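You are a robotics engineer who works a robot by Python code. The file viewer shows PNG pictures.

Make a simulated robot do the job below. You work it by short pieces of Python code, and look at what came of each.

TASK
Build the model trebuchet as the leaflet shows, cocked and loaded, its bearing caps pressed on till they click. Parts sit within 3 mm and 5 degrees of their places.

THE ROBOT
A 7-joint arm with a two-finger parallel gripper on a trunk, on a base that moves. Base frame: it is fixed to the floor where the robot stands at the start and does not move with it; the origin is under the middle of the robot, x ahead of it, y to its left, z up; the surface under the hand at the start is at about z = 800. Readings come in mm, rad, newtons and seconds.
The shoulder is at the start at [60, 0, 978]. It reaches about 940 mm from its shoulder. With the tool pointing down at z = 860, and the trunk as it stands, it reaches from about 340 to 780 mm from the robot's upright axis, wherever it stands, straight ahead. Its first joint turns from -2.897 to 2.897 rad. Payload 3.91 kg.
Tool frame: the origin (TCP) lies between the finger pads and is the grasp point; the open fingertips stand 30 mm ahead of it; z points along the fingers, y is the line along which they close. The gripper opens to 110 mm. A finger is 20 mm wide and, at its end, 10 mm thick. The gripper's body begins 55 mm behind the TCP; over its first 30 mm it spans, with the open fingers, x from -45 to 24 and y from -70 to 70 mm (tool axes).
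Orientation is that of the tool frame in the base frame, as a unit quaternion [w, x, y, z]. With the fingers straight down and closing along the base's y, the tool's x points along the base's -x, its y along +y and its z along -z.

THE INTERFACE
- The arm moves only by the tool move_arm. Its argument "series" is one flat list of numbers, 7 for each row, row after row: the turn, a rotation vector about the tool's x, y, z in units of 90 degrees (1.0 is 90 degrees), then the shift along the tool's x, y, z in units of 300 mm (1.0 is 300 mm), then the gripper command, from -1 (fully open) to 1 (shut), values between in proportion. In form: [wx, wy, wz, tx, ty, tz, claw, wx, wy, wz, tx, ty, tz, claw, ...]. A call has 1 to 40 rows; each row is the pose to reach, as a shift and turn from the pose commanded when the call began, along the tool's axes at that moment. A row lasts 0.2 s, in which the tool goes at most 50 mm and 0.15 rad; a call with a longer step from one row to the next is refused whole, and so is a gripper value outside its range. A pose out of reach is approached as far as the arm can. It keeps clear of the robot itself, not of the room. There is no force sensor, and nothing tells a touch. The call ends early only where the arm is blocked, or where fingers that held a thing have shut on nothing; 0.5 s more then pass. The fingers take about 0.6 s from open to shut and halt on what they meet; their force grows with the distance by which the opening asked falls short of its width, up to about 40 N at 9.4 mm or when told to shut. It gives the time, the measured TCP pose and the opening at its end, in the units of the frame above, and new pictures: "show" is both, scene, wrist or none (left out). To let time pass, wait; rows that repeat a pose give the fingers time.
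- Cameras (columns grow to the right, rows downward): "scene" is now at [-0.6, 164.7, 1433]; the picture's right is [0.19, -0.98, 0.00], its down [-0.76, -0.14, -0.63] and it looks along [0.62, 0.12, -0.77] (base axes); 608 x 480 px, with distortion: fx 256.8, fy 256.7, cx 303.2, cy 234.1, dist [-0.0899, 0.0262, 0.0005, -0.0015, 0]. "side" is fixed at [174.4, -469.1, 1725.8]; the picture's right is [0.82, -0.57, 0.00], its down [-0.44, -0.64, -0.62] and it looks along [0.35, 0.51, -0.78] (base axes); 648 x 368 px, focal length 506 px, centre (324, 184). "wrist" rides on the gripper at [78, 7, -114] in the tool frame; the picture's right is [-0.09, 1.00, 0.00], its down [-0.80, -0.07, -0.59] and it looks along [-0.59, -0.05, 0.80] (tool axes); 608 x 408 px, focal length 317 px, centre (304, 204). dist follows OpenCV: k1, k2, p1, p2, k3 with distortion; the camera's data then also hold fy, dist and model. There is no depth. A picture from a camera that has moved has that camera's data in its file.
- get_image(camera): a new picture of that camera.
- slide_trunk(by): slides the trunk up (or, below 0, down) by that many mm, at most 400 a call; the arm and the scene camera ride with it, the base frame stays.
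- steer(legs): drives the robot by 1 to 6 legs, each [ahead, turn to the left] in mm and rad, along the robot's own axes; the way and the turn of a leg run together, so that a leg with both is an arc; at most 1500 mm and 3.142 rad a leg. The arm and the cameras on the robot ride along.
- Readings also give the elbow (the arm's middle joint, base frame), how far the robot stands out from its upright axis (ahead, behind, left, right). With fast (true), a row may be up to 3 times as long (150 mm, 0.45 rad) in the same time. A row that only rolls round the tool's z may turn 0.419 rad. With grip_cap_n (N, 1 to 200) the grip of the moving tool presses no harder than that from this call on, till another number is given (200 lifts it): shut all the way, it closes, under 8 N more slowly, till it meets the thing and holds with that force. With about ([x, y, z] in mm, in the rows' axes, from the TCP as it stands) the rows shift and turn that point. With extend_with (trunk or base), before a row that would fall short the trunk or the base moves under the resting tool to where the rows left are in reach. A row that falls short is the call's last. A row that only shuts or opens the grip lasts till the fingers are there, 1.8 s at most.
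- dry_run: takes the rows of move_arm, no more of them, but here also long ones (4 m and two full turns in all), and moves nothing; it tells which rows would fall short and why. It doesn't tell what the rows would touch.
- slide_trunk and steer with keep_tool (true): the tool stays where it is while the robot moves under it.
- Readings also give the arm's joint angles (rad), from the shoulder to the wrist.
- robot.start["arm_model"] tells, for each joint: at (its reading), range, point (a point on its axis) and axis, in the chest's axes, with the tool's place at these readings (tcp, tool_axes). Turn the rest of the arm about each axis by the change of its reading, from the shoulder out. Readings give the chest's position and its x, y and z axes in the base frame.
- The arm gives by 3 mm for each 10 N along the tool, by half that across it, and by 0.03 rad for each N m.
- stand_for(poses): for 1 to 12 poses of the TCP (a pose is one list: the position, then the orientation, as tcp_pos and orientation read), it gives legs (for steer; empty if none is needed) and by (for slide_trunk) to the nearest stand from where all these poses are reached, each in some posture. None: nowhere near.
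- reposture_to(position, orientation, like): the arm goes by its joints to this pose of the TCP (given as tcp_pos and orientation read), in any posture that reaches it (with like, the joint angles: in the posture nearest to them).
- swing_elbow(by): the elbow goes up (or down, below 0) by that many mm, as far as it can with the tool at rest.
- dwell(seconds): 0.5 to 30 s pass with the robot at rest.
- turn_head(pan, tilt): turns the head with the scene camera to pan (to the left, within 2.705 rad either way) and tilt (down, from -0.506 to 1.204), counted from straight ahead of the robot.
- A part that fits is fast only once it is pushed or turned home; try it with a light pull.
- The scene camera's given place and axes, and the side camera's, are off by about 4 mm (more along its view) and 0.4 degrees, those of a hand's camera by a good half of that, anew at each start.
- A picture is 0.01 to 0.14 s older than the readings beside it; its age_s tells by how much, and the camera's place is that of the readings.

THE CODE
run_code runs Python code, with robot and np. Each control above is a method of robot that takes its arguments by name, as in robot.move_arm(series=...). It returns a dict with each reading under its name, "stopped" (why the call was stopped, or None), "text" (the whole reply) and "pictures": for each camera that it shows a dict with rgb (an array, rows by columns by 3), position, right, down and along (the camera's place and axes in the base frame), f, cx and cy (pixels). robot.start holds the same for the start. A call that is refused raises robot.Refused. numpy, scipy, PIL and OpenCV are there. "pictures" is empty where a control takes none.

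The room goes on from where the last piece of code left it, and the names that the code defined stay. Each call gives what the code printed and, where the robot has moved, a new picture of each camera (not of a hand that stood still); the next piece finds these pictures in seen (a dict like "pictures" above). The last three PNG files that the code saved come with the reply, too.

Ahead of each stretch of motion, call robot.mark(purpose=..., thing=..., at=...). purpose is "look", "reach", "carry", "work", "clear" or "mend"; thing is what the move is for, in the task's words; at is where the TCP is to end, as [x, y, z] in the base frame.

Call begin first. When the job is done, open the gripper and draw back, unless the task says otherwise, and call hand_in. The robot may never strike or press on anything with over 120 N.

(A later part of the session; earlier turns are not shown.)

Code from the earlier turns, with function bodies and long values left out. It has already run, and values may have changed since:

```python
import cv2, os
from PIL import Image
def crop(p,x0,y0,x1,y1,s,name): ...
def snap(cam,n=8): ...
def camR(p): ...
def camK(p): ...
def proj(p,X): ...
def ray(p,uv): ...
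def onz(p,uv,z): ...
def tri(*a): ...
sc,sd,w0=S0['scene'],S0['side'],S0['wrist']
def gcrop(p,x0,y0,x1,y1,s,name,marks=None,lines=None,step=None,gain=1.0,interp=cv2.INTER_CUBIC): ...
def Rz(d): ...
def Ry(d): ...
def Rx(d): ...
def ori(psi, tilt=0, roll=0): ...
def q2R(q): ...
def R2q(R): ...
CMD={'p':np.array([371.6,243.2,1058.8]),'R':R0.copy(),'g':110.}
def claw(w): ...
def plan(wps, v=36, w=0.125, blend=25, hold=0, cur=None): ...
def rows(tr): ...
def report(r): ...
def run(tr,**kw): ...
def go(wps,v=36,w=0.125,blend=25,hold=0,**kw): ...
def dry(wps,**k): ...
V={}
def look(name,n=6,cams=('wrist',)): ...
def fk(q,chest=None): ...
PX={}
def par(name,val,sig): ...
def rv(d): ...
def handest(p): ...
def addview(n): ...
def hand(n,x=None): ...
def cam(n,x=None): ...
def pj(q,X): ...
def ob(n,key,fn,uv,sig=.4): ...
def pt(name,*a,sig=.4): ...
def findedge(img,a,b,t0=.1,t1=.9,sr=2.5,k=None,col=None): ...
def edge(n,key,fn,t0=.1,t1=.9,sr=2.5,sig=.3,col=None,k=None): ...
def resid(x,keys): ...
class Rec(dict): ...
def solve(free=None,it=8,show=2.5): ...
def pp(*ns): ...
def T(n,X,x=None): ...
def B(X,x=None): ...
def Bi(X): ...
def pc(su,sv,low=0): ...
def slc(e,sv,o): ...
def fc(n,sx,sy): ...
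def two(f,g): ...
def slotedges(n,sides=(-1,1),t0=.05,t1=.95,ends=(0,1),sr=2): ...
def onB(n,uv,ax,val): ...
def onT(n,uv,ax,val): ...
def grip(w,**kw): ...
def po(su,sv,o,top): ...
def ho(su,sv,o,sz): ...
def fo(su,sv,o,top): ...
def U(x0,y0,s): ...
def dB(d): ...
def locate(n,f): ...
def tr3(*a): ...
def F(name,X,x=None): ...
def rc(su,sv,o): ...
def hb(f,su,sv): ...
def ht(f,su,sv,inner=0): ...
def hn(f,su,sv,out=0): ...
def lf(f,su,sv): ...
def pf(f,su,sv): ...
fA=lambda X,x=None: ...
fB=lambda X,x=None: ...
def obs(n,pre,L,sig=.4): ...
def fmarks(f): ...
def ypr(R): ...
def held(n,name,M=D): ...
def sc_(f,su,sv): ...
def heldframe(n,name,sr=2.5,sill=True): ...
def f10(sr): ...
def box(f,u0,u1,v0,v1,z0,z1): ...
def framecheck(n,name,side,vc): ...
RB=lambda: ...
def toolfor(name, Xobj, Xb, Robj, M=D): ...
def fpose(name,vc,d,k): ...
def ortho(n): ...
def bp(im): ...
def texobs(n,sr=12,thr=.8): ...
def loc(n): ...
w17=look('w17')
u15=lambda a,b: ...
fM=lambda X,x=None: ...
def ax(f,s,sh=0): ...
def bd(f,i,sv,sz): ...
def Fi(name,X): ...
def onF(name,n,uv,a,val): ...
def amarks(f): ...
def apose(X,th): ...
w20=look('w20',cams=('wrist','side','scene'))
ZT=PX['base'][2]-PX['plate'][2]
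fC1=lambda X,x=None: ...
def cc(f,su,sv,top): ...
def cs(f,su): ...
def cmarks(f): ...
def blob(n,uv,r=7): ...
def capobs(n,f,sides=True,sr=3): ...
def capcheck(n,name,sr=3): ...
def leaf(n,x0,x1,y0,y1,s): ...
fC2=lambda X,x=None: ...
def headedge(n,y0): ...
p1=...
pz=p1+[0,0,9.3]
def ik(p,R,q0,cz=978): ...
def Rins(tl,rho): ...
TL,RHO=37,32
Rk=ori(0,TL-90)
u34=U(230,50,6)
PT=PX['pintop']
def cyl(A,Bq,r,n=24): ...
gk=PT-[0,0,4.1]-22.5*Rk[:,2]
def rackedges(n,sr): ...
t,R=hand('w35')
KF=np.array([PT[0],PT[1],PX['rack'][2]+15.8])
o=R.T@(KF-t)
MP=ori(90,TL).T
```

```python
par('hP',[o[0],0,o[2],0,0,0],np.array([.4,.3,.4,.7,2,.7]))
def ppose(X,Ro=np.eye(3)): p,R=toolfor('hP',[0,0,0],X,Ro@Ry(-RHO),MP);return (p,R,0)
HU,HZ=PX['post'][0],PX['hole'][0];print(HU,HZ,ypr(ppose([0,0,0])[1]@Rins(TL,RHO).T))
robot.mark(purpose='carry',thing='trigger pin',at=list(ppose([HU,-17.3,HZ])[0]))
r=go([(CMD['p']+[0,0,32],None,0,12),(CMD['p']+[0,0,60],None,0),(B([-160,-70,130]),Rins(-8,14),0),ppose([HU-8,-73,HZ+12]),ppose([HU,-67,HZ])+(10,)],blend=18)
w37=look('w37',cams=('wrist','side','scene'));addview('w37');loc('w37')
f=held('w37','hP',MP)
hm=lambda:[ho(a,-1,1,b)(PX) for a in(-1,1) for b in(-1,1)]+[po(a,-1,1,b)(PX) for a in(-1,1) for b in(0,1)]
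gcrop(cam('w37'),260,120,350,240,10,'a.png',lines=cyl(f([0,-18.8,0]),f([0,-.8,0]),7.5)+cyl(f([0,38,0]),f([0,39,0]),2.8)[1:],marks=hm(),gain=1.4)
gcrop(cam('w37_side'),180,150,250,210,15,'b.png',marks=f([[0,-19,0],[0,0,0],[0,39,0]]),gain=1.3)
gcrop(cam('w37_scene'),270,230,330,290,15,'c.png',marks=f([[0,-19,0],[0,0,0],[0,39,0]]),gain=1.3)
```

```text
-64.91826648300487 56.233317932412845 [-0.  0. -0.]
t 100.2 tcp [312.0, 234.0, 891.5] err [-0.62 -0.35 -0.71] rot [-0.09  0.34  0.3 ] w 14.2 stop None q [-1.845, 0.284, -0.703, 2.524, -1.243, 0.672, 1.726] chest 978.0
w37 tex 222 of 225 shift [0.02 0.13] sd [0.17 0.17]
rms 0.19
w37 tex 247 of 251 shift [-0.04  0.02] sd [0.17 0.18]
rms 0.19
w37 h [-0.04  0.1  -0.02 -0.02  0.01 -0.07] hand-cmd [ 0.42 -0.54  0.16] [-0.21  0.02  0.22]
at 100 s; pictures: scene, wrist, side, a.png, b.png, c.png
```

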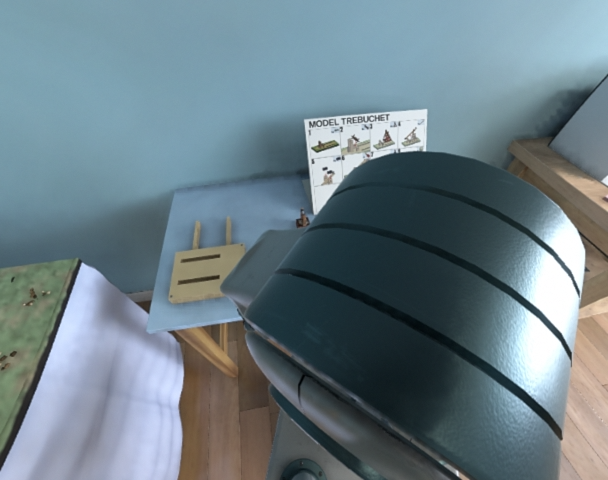

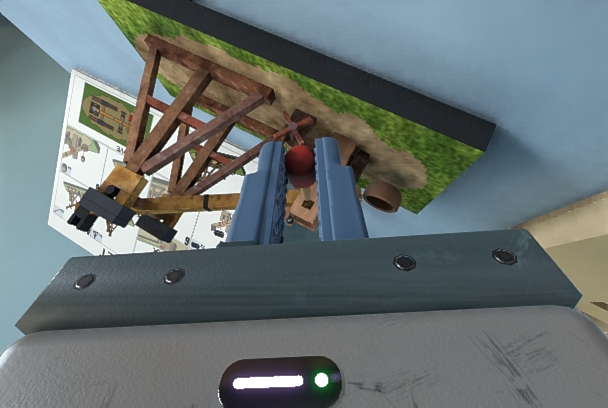

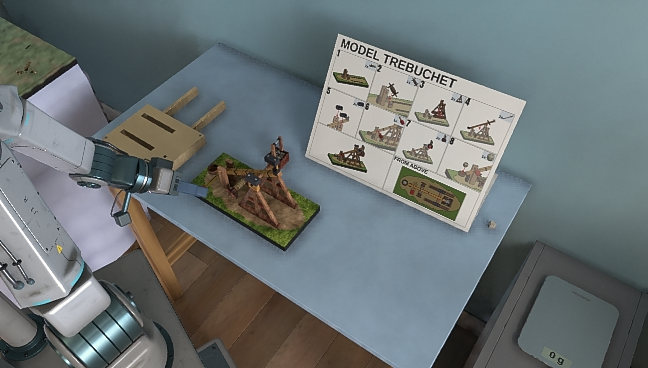

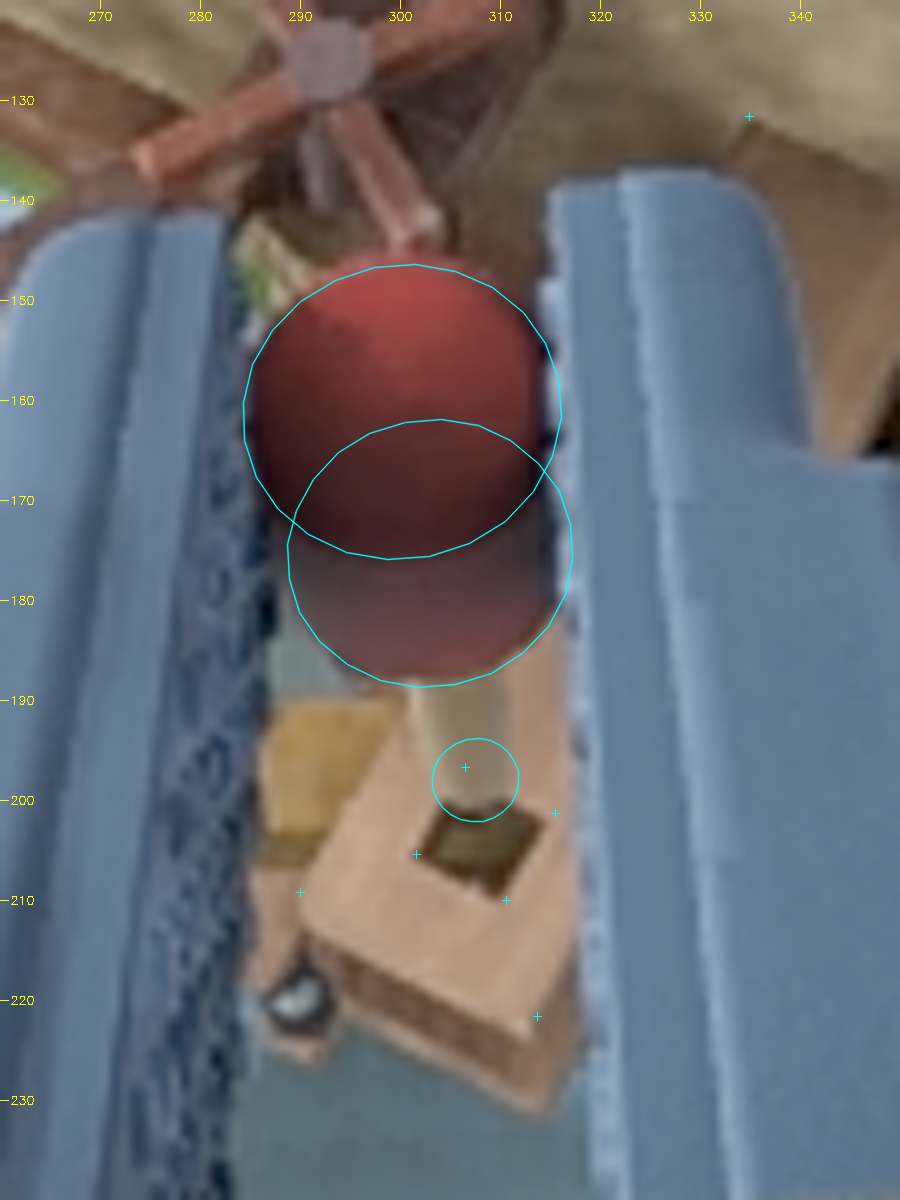

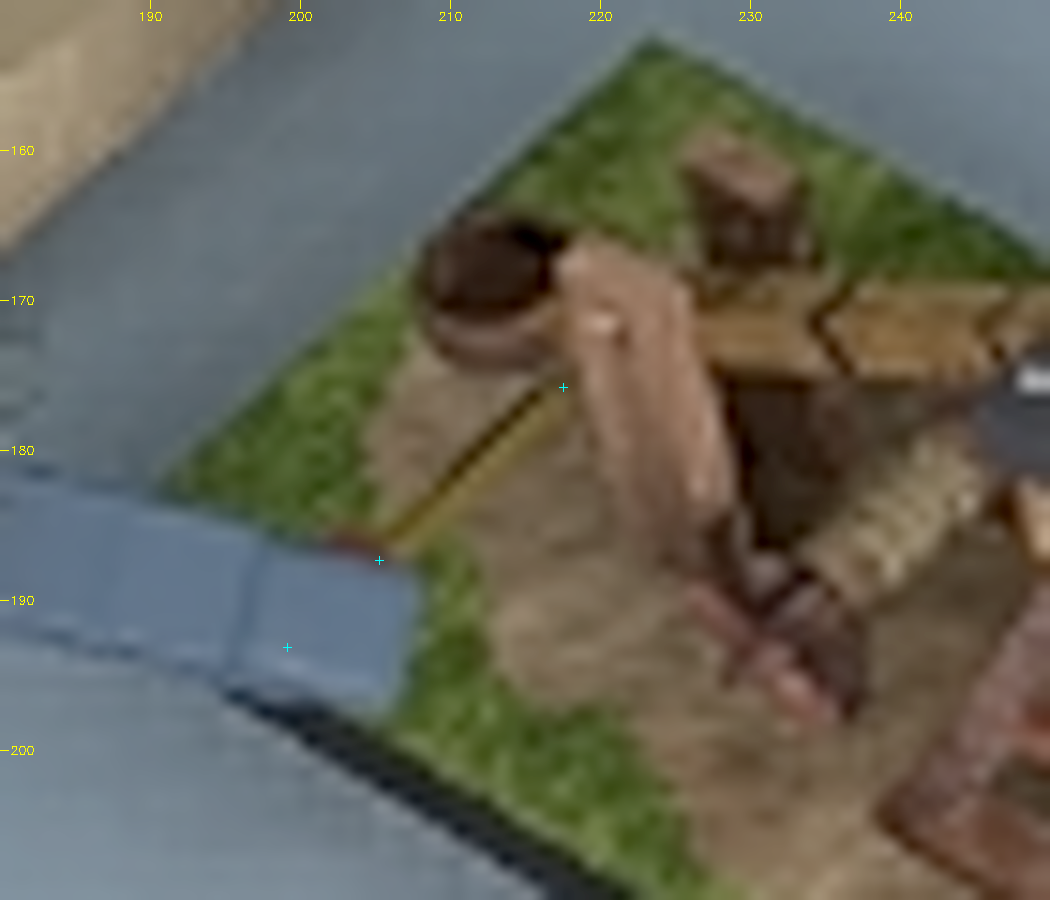

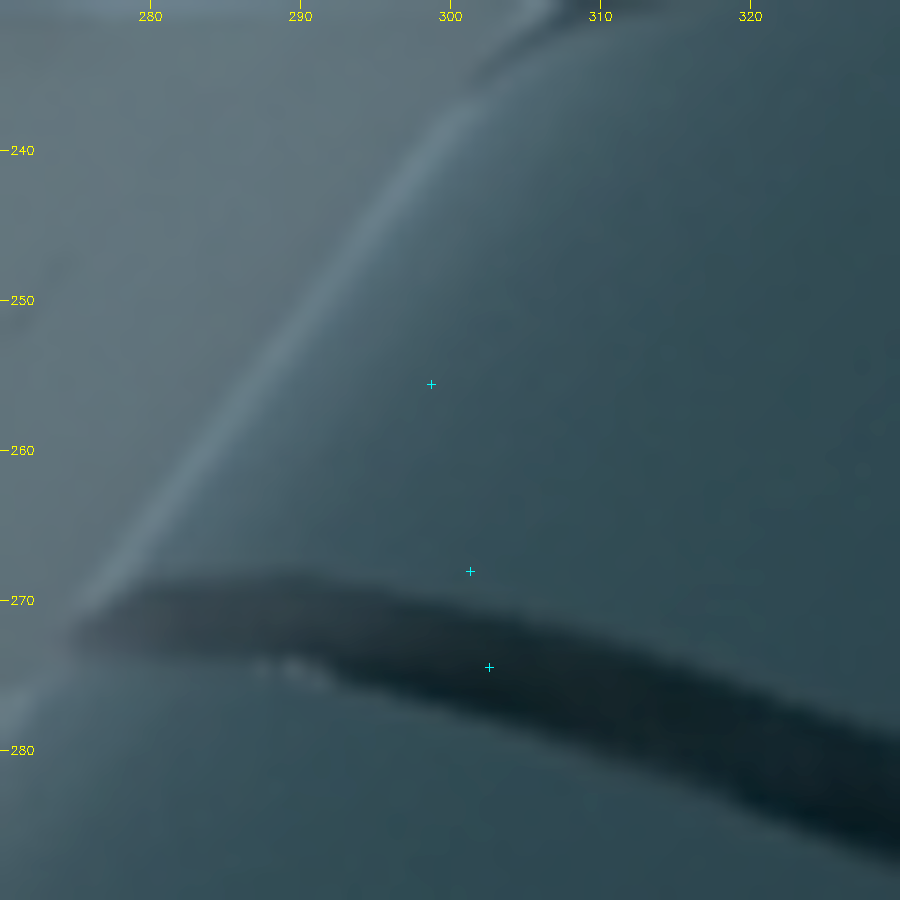

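```python
gcrop(w37,290,180,325,220,28,'a.png',gain=1.2,step=5,interp=cv2.INTER_LANCZOS4)
a=gcrop(V['w37_side'],198,162,228,192,24,None,gain=1.3,step=5);d=dict(V['w37_side']);d['rgb']=np.clip(128+2*(V['w37_side']['rgbf']-V['w34_side']['rgbf']),0,255).astype(np.uint8);b=gcrop(d,198,162,228,192,24,None,step=5);Image.fromarray(np.hstack([a,b])).save('b.png')
c=gcrop(w37,60,20,430,260,4,None,gain=1.4);Image.fromarray(c).rotate(180+25,expand=False,resample=Image.BICUBIC).save('c.png')
print(Bi(f([[0,0,0],[0,39,0]])))
```

```text
[[-64.62 -67.56  56.29]
 [-64.77 -28.56  56.15]]
at 100 s; pictures: a.png, b.png, c.png
```

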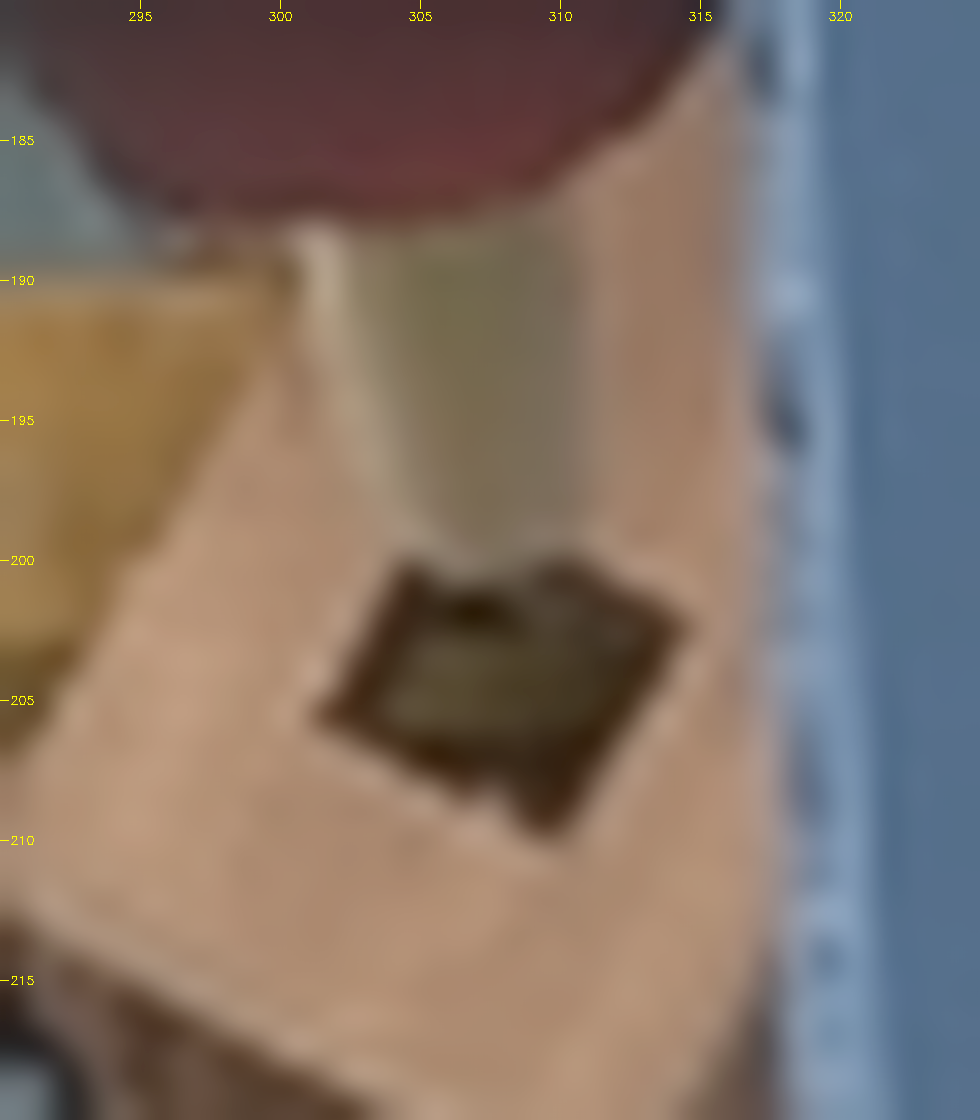

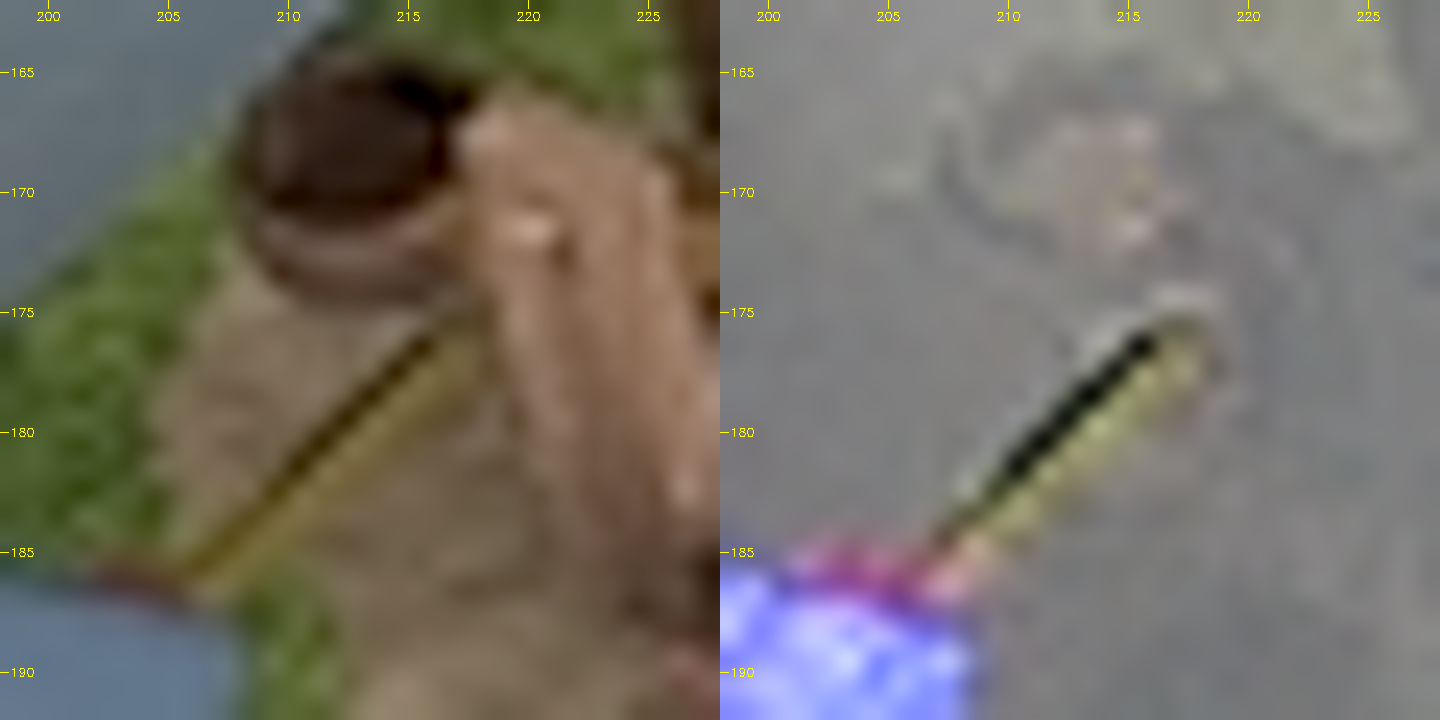

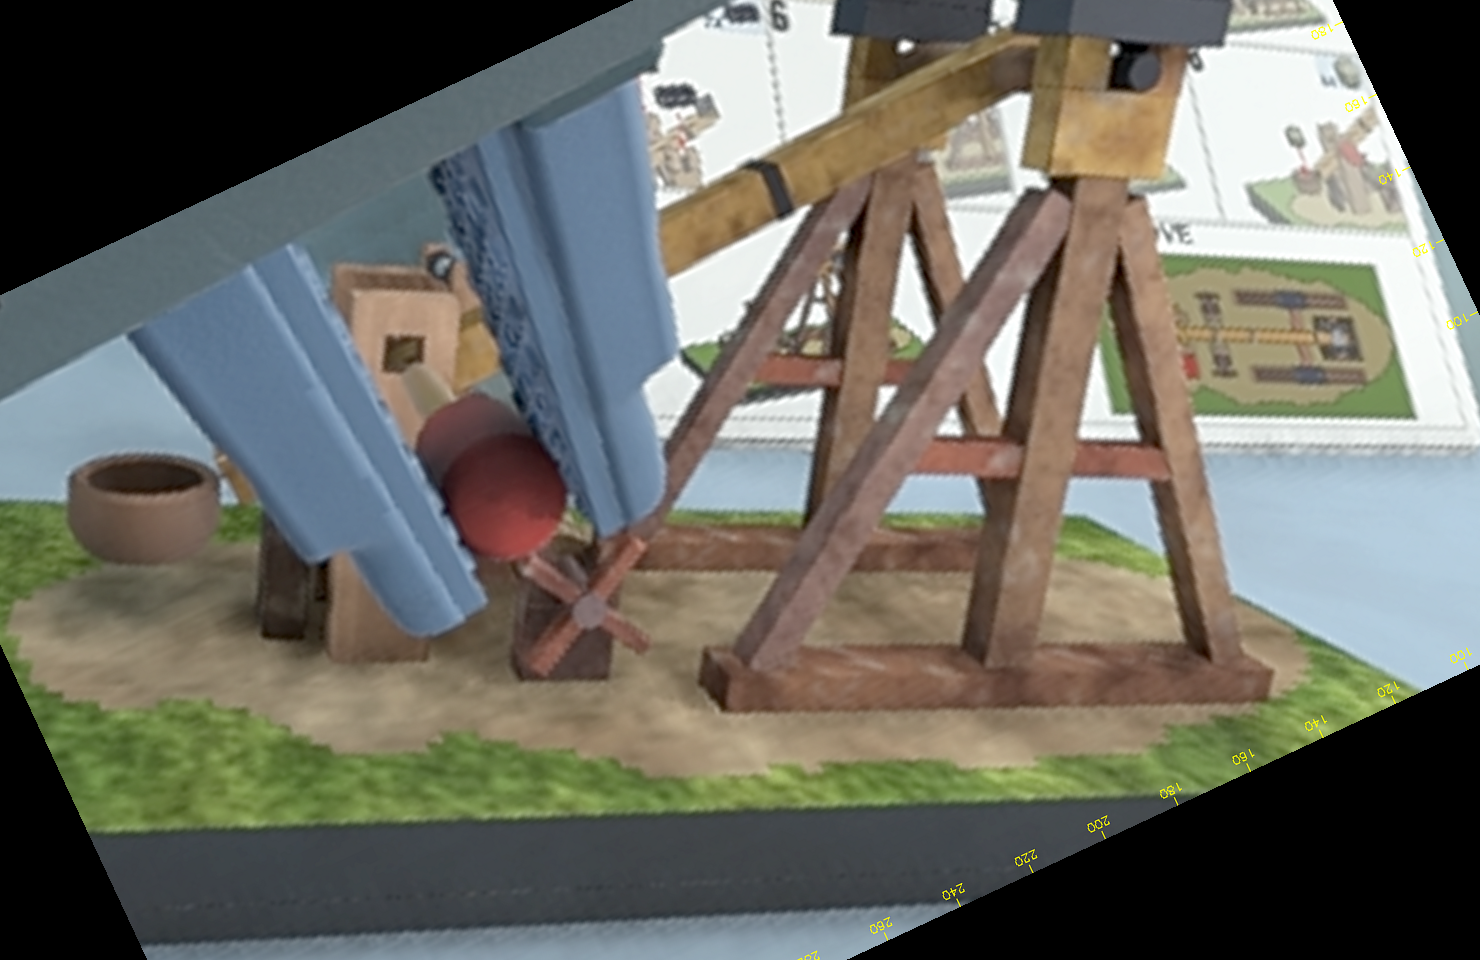

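```python
print(onB('w37',(308.0,204.0),1,-17))
cu,cz=HU-.45,HZ+.7
r=go([ppose([cu,-60,cz])+(4,),ppose([cu,-52.5,cz])+(3,)],blend=1)
def pincheck(n):
    look(n,cams=('wrist','side'));addview(n);loc(n);f=held(n,'hP',MP);print(Bi(f([[0,0,0],[0,39,0]])))
    a=gcrop(cam(n),275,135,335,225,12,None,lines=cyl(f([0,-18.8,0]),f([0,-.8,0]),7.5)[:1],gain=1.4)
    b=gcrop(cam(n+'_side'),200,145,245,199,20,None,gain=1.4);Image.fromarray(np.hstack([a,b])).save('a.png')
pincheck('w38')
```

```text
[-64.81 -17.    56.84]
t 101.7 tcp [325.5, 240.2, 892.9] err [-0.51  0.27 -0.01] rot [-0.08  0.16  0.08] w 14.0 stop None q [-1.81, 0.307, -0.709, 2.489, -1.243, 0.648, 1.695] chest 978.0
w38 tex 195 of 202 shift [-0.38 -0.12] sd [0.22 0.18]
rms 0.22
w38 tex 217 of 221 shift [-0.01  0.02] sd [0.17 0.19]
rms 0.22
w38 h [ 0.12 -0.21  0.13 -0.06  0.01 -0.04] hand-cmd [-0.01  0.15  0.02] [-0.19  0.    0.11]
[[-65.43 -52.38  56.86]
 [-65.5  -13.39  56.74]]
at 102 s; pictures: scene, wrist, side, a.png
```

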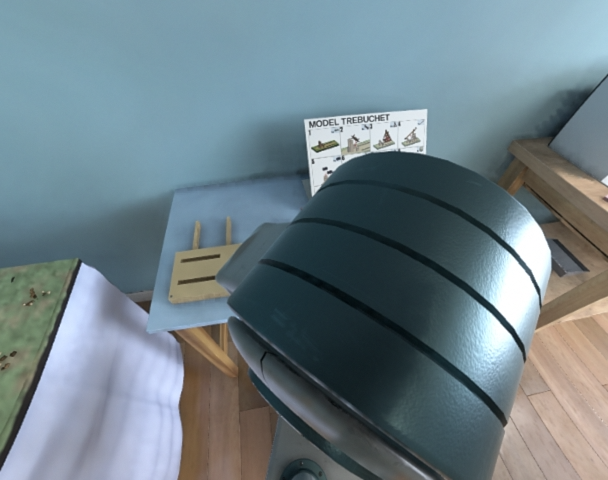

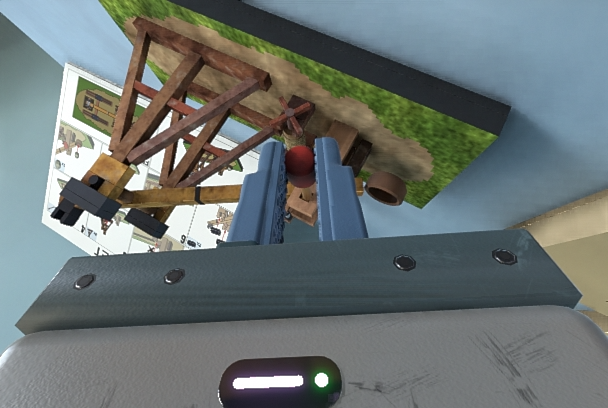

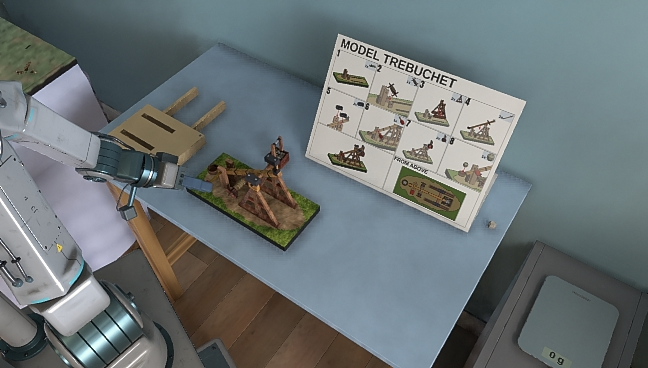

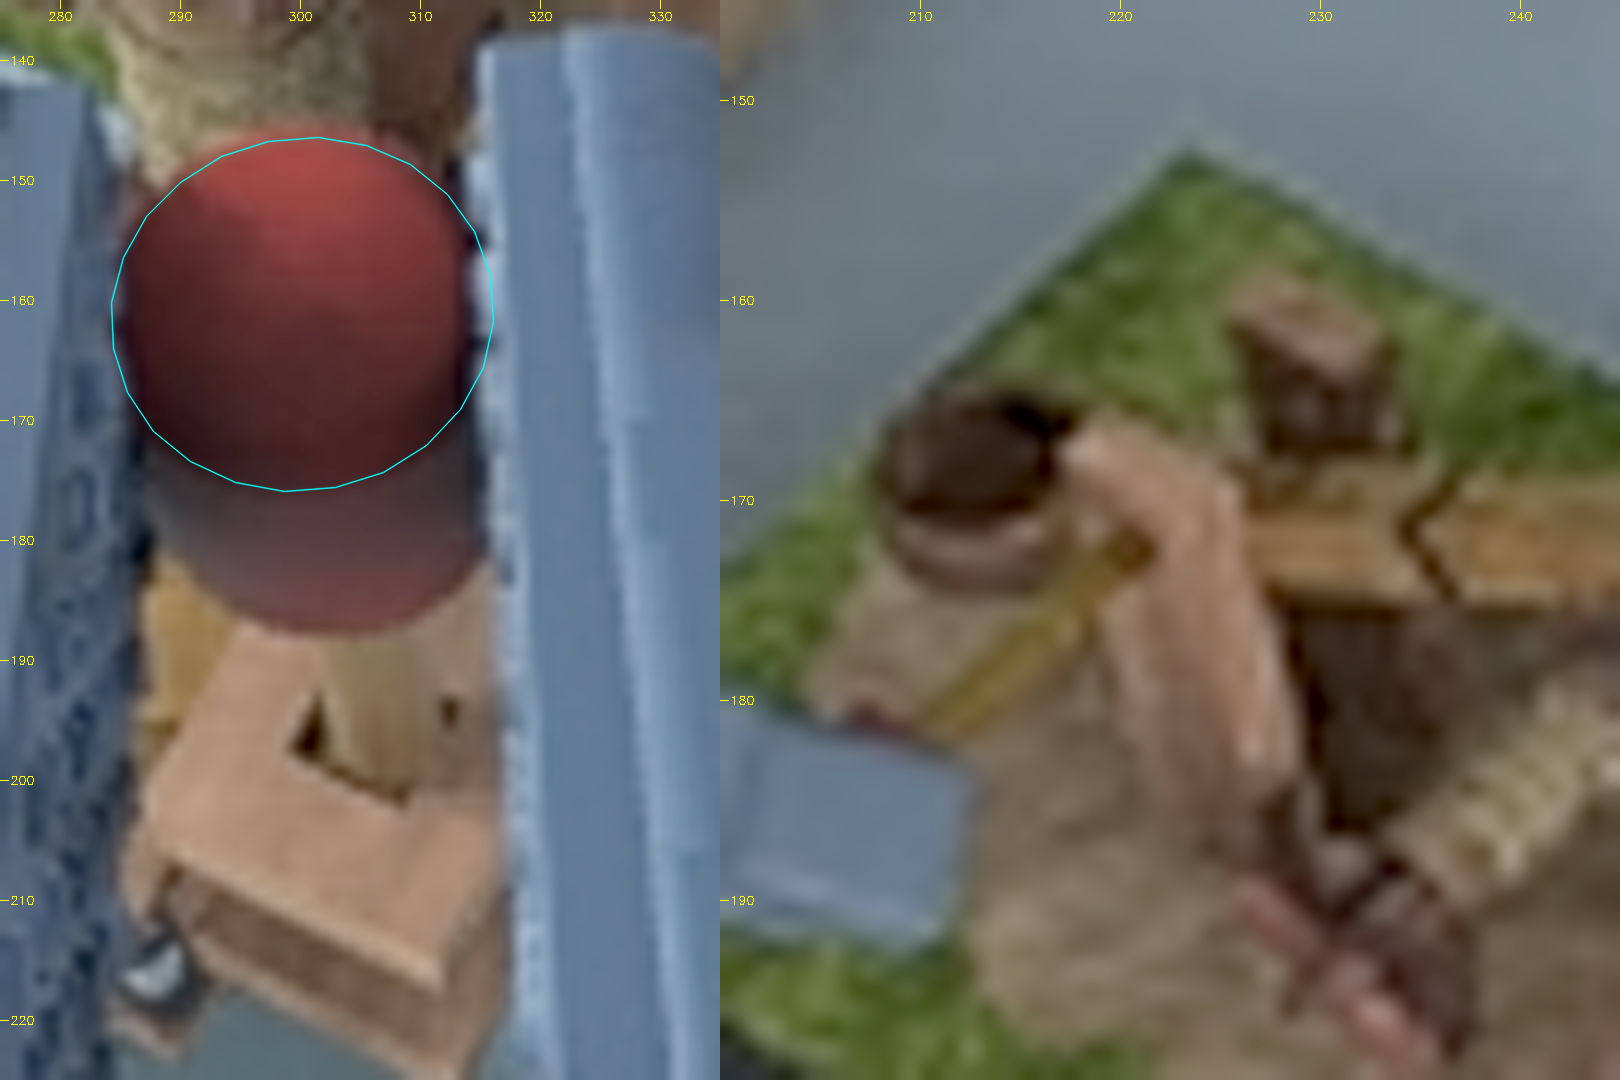

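```python
cu=HU-.05
robot.mark(purpose='work',thing='trigger pin',at=list(ppose([cu,-17.2,cz])[0]))
r=go([ppose([cu,-47,cz])+(4,),ppose([cu,-34,cz])+(6,),ppose([cu,-26.5,cz])+(3,)],blend=1)
pincheck('w39')
```

```text
t 103.8 tcp [351.1, 248.5, 892.1] err [ 0.65 -0.3  -0.81] rot [-0.05  0.31  0.19] w 14.4 stop None q [-1.749, 0.349, -0.717, 2.435, -1.255, 0.602, 1.653] chest 978.0
w39 tex 168 of 171 shift [0.13 0.44] sd [0.16 0.18]
rms 0.29
w39 tex 179 of 181 shift [-0.01  0.  ] sd [0.17 0.15]
rms 0.26
w39 h [-0.25  0.09 -0.08 -0.03  0.02 -0.  ] hand-cmd [ 0.04  0.5  -0.16] [-0.19  0.03  0.25]
[[-65.06 -26.01  56.68]
 [-65.22  12.99  56.55]]
at 104 s; pictures: scene, wrist, side, a.png
```

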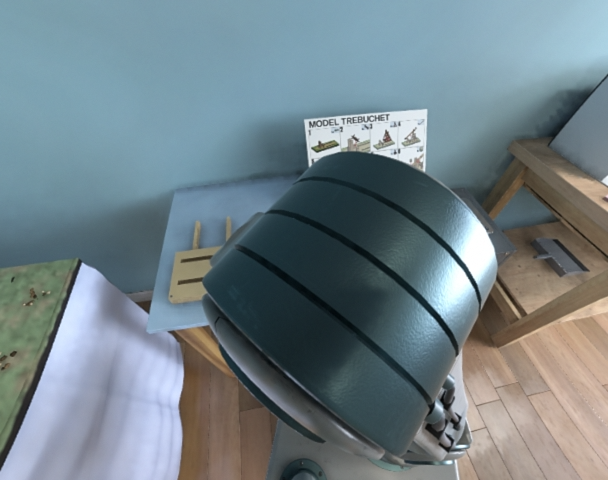

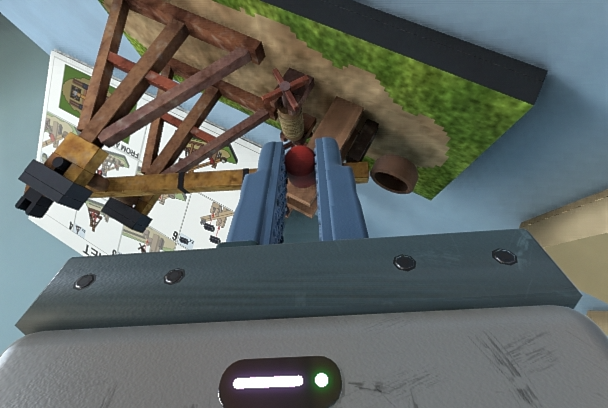

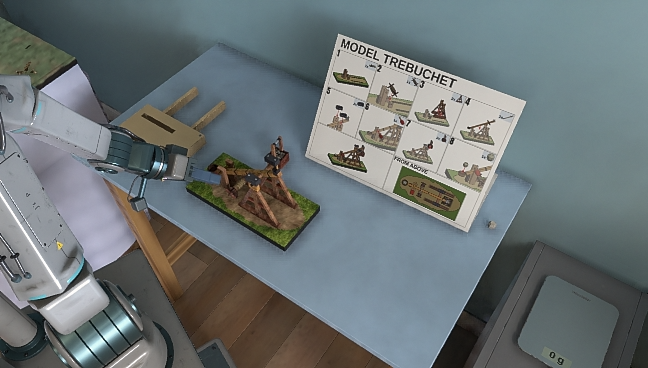

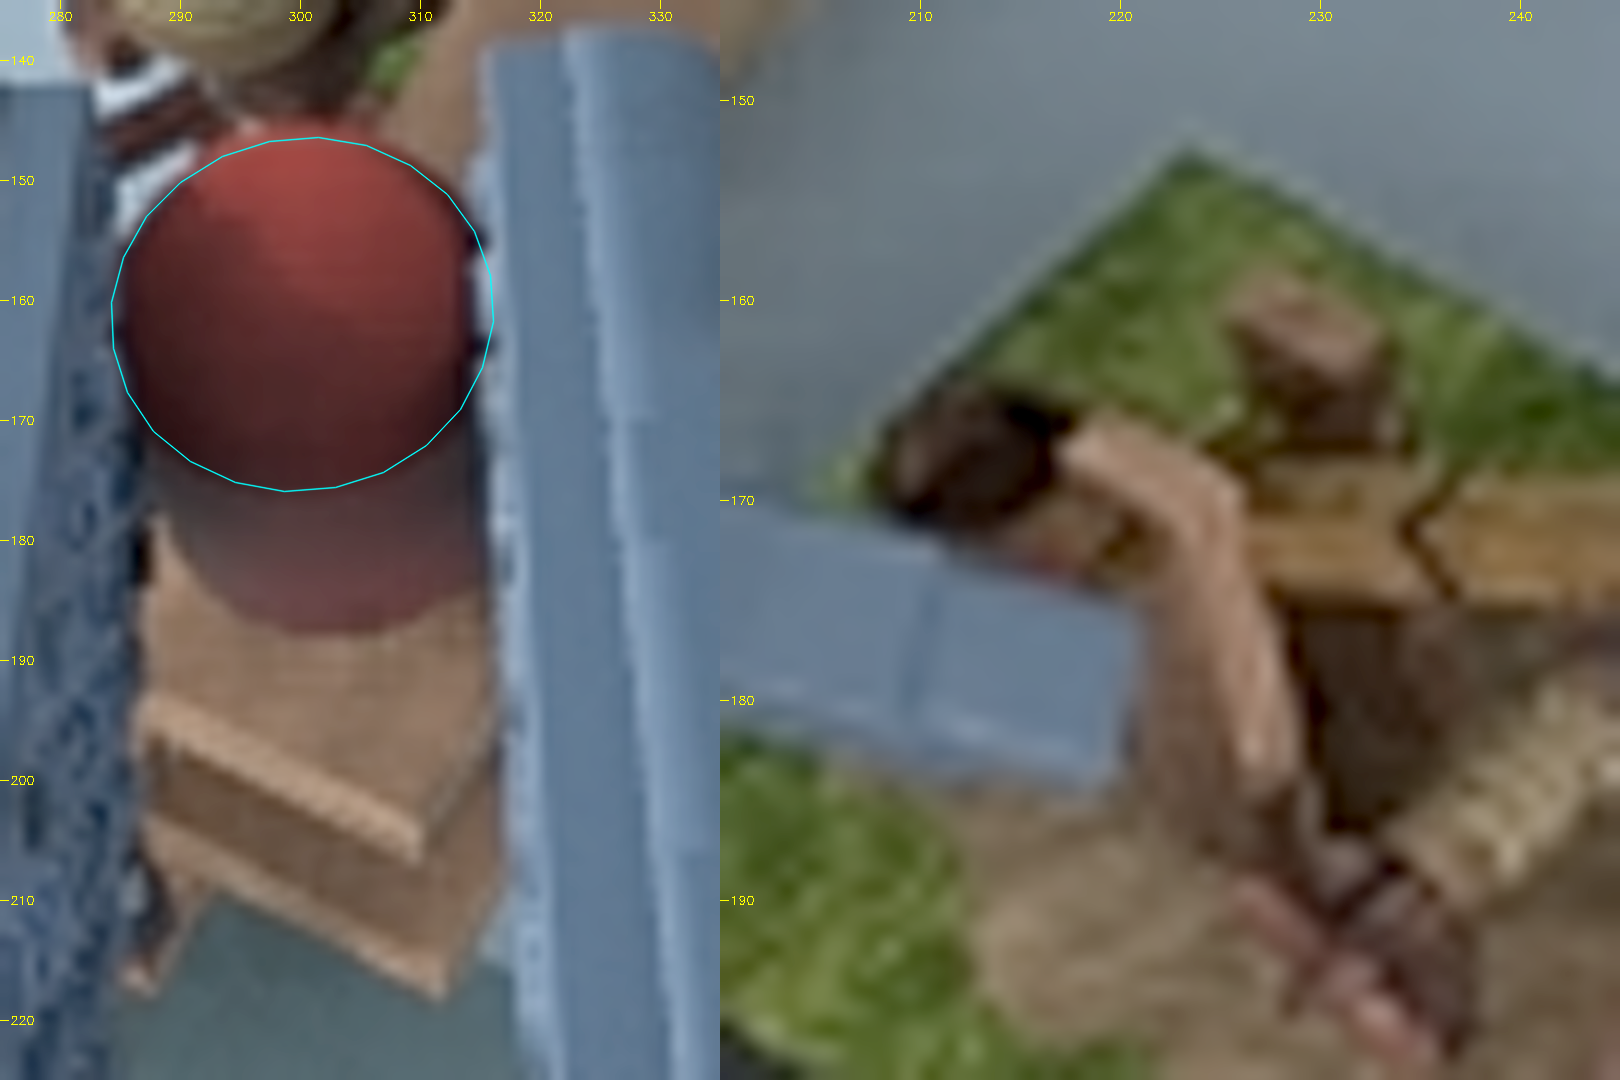

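```python
r=go([ppose([cu,-17.6,cz])+(3.5,)],blend=1)
pincheck('w40')
a=gcrop(w17,75,150,170,240,8,None,gain=1.5);b=gcrop(w20,60,130,185,220,8,None,gain=1.5);Image.fromarray(np.hstack([a,b])).save('b.png')
a=gcrop(w14,150,145,240,235,10,None,gain=1.5);b=gcrop(w0,305,165,360,240,12,None,gain=1.5);Image.fromarray(np.hstack([a,b])).save('c.png')
```

```text
t 104.9 tcp [358.5, 252.7, 893.1] err [-0.27  0.73  0.19] rot [0.05 0.09 0.14] w 14.4 stop None q [-1.728, 0.363, -0.717, 2.416, -1.253, 0.588, 1.635] chest 978.0
w40 tex 161 of 167 shift [-0.29  0.26] sd [0.21 0.21]
rms 0.28
w40 tex 167 of 168 shift [-0.01 -0.  ] sd [0.16 0.16]
rms 0.29
w40 h [ 0.31 -0.17 -0.29 -0.02  0.04 -0.04] hand-cmd [-0.01  0.09 -0.11] [-0.16  0.02  0.22]
[[-65.09 -17.52  56.74]
 [-65.24  21.48  56.63]]
Traceback (most recent call last):
  File "code61", line 5, in <module>
    a=gcrop(w14,150,145,240,235,10,None,gain=1.5);b=gcrop(w0,305,165,360,240,12,None,gain=1.5);Image.fromarray(np.hstack([a,b])).save('c.png')
            ^^^
NameError: name 'w14' is not defined
at 105 s; pictures: scene, wrist, side, a.png, b.png
```

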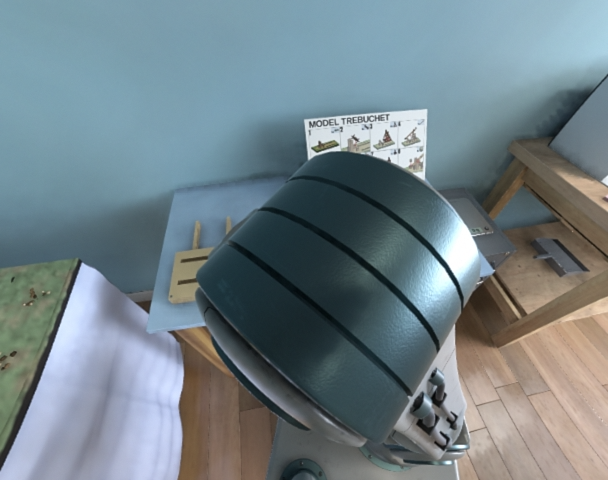

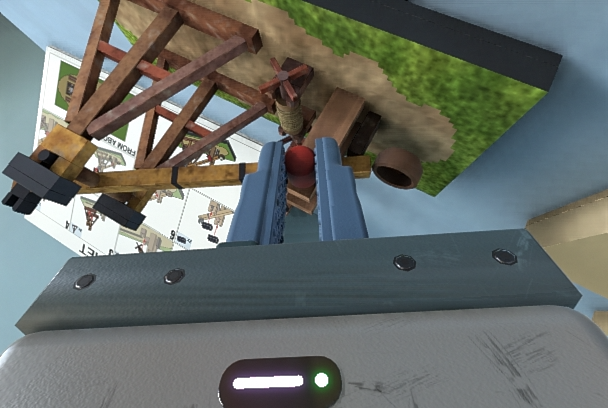

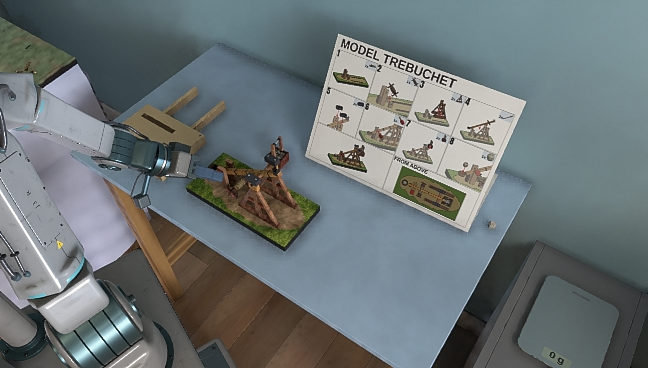

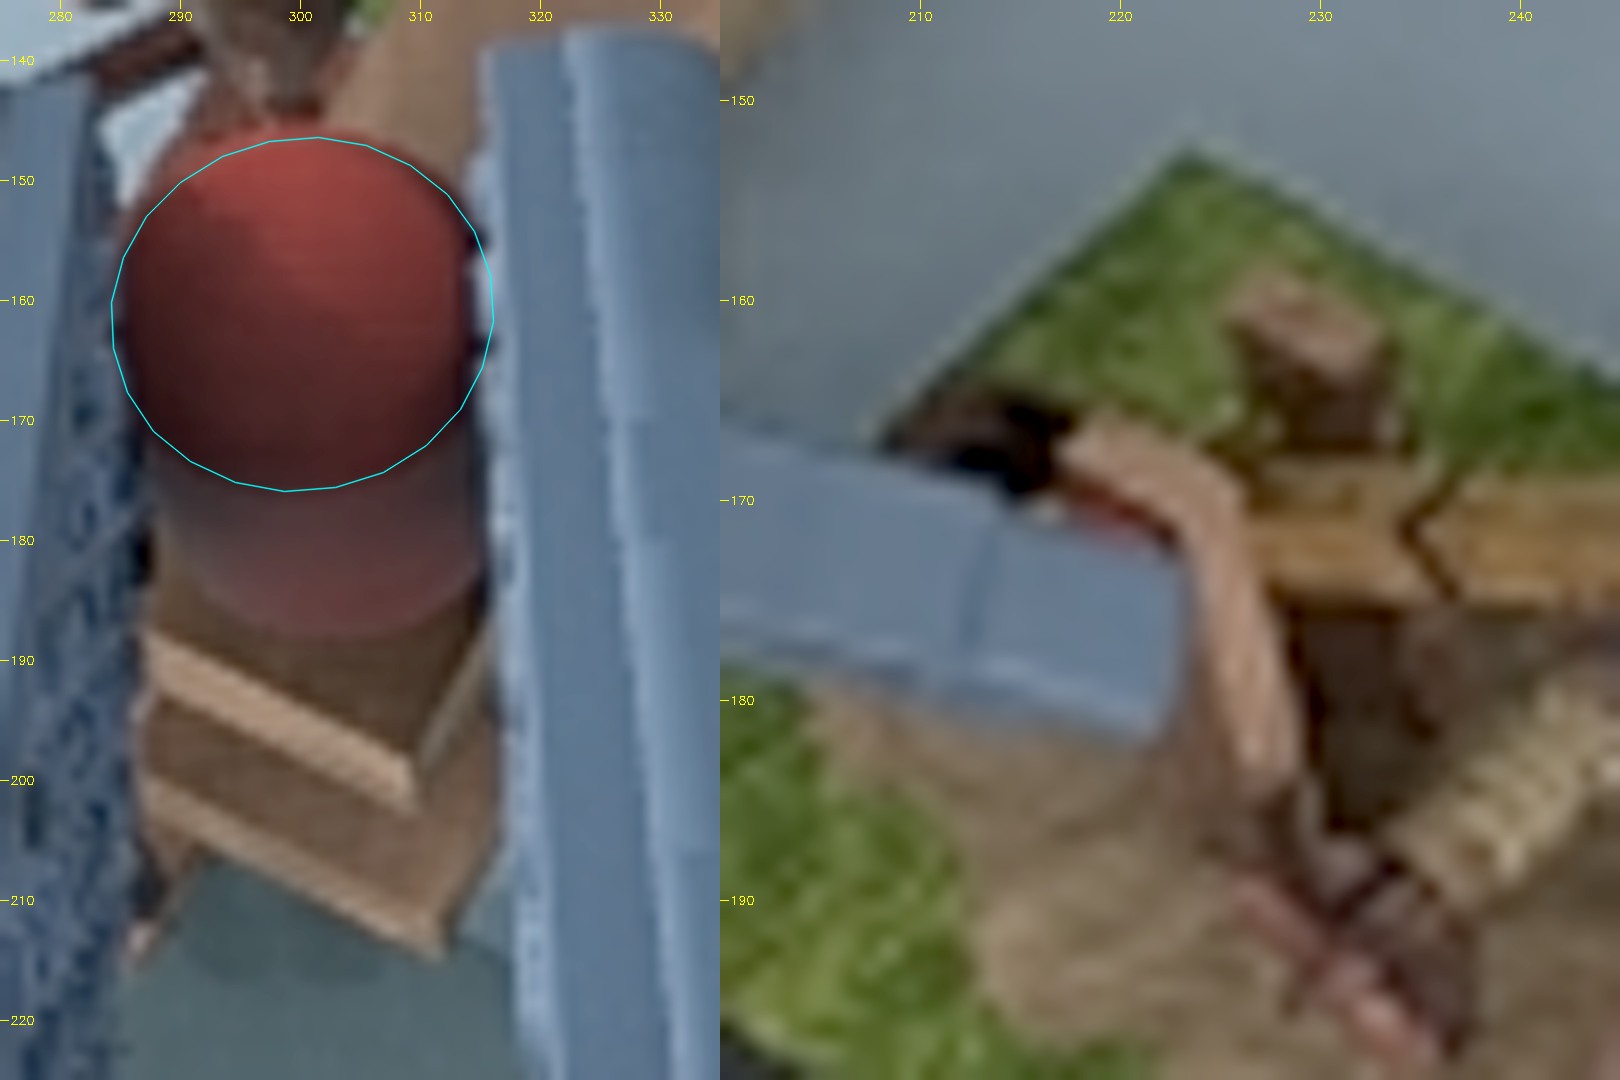

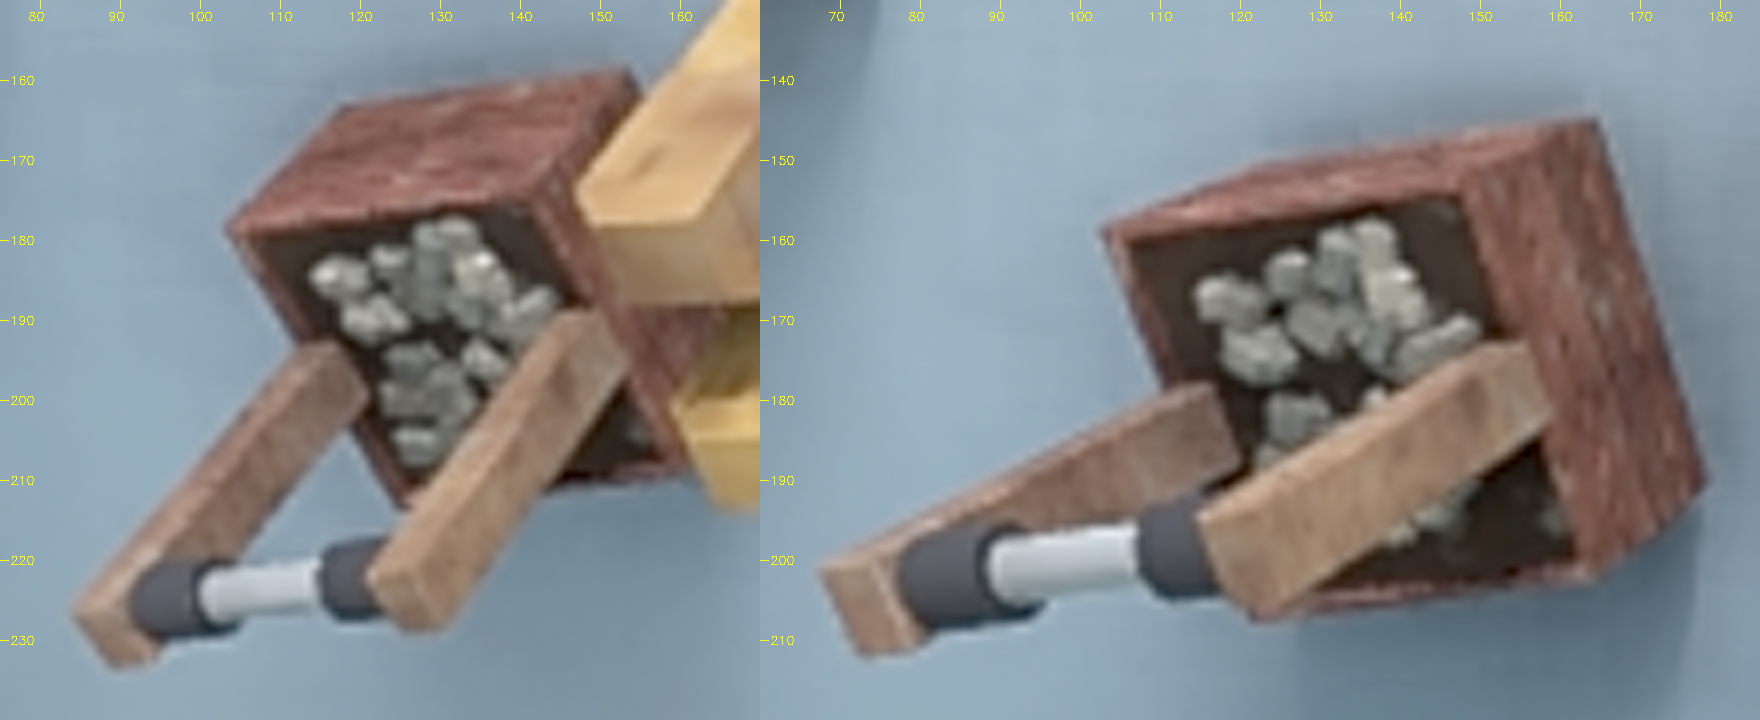

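```python
ua=U(75,150,8);ub=lambda a,b:(60+(a-760)/8,130+b/8);uc_=U(160,125,8);ud=U(40,0,4)
par('cw',[549,270,ZT,-69],np.array([10,10,.4,10]));par('cwd',[20,18,28,4,14,74,68,6.5],6)  # half u, half v, box h, strap half u, strap inner v, strap top, bar z, collar v
fW=lambda X,x=None:F('cw',X,x)
def wb_(f,su,sv,top): return lambda x:f([su*x['cwd'][0],sv*x['cwd'][1],top*x['cwd'][2]],x)
def ws(f,su,sv,o): return lambda x:f([su*x['cwd'][3],sv*x['cwd'][1 if o else 4],x['cwd'][5]],x)
def wr(f,sv): return lambda x:f([0,sv*x['cwd'][7],x['cwd'][6]],x)
obs('w17','cw',[(wb_(fW,1,1,0),ua(341,104)),(wb_(fW,1,-1,0),ua(629,67)),(wb_(fW,1,1,1),ua(225,228)),(wb_(fW,-1,1,1),ua(402,511)),(ws(fW,1,1,1),ua(73,610)),(ws(fW,-1,1,1),ua(114,669)),(ws(fW,1,-1,0),ua(368,573)),(ws(fW,-1,-1,0),ua(402,632)),(ws(fW,-1,-1,1),ua(443,629)),(wr(fW,1),ua(218,594))],.5)
obs('w20','cw',[(wb_(fW,1,1,0),ub(1240,167)),(wb_(fW,1,-1,0),ub(1598,117)),(wb_(fW,-1,-1,0),ub(1711,481)),(wb_(fW,1,1,1),ub(1100,228)),(wb_(fW,-1,-1,1),ub(1596,578)),(wb_(fW,-1,1,1),ub(1254,623)),(ws(fW,1,1,1),ub(820,569)),(ws(fW,-1,1,1),ub(861,657)),(ws(fW,1,-1,0),ub(1197,516)),(ws(fW,-1,-1,0),ub(1229,610)),(wr(fW,1),ub(1003,569))],.5)
obs('w10','cw',[(wb_(fW,1,1,0),uc_(246,156)),(wb_(fW,1,-1,0),uc_(524,116)),(wb_(fW,-1,-1,0),uc_(613,386)),(wb_(fW,1,1,1),uc_(182,259)),(wb_(fW,-1,-1,1),uc_(572,498)),(wb_(fW,-1,1,1),uc_(301,534)),(ws(fW,1,1,1),uc_(104,597)),(ws(fW,-1,1,1),uc_(133,654)),(ws(fW,1,-1,0),uc_(388,557)),(ws(fW,-1,-1,1),uc_(451,613)),(wr(fW,1),uc_(232,583))],.5)
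obs('w0','cw',[(wb_(fW,-1,-1,0),ud(1196,680)),(wb_(fW,1,-1,0),ud(1092,728)),(wb_(fW,1,-1,1),ud(1092,769)),(wb_(fW,-1,1,1),ud(1249,796))],.6)
ue=U(130,0,4);obs('w1','cw',[(wb_(fW,1,-1,0),ue(472,838)),(wb_(fW,1,1,1),ue(381,937)),(wb_(fW,-1,-1,0),ue(543,911))],.6)
solve(['cw','cwd'],show=3);pp('cw','cwd');print(Bi(PX['cw'][:3]))
uh=U(335,35,13)
for nm,uv,v in[('beam end low',(245,143),5),('beam end top',(268,343),5),('p1 top out',(335,444),4.2),('p1 top in',(334,506),4.2),('p2 top in',(327,757),4.2),('p2 top out',(325,811),4.2),('p1 top out n',(618,416),-4.2),('p2 top out n',(604,789),-4.2),('floor far',(281,652),5),('floor far n',(587,622),-5)]: print(nm,onB('w23',uh(*uv),1,v))
c=gcrop(w38,40,165,130,240,14,None,gain=1.8);Image.fromarray(c).save('a.png')
gcrop(V['w24'],345,50,405,130,13,'b.png',gain=1.8)
```

```text
rms 0.82
  big ('w20', 'cw0') [ 2.36 -0.18]
cw [539.4  267.59 801.7  -65.64] +- [0.13 0.18 0.3  0.21]
cwd [19.64 17.65 26.26  3.78 13.01 71.41 66.19  7.37] +- [0.11 0.1  0.35 0.11 0.21 0.3  0.53 0.4 ]
[-25.03 128.57 -18.75]
beam end low [ 94.42   5.   135.51]
beam end top [ 89.79   5.   141.24]
p1 top out [ 88.89   4.2  150.26]
p1 top in [ 87.14   4.2  150.21]
p2 top in [ 79.53   4.2  149.37]
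p2 top out [ 77.78   4.2  149.07]
p1 top out n [ 88.66  -4.2  149.29]
p2 top out n [ 77.97  -4.2  149.99]
floor far [ 81.42   5.   144.63]
floor far n [ 80.77  -5.   142.3 ]
Traceback (most recent call last):
  File "code62", line 16, in <module>
    c=gcrop(w38,40,165,130,240,14,None,gain=1.8);Image.fromarray(c).save('a.png')
            ^^^
NameError: name 'w38' is not defined
at 105 s; pictures: none, as the robot has not moved
```

```python
hk=lambda u0,z0,z1:[B([[u0+s*3,v,z0],[u0+s*3,v,z1],[u0+s*6,v,z1],[u0+s*6,v,z0]]) for s in(-1,1) for v in(-5,5)]
a=gcrop(cam('w37'),60,180,125,240,13,None,gain=2);b=gcrop(cam('w37'),60,180,125,240,13,None,gain=2,lines=hk(84,142,152));Image.fromarray(np.hstack([a,b])).save('a.png')
a=gcrop(cam('w30'),340,160,390,245,11,None,gain=2.2,lines=hk(84,142,152));b=gcrop(cam('w23'),340,35,395,120,11,None,gain=2,lines=hk(84,142,152));Image.fromarray(np.hstack([a,b])).save('b.png')
```

```text
at 105 s; pictures: a.png, b.png
```

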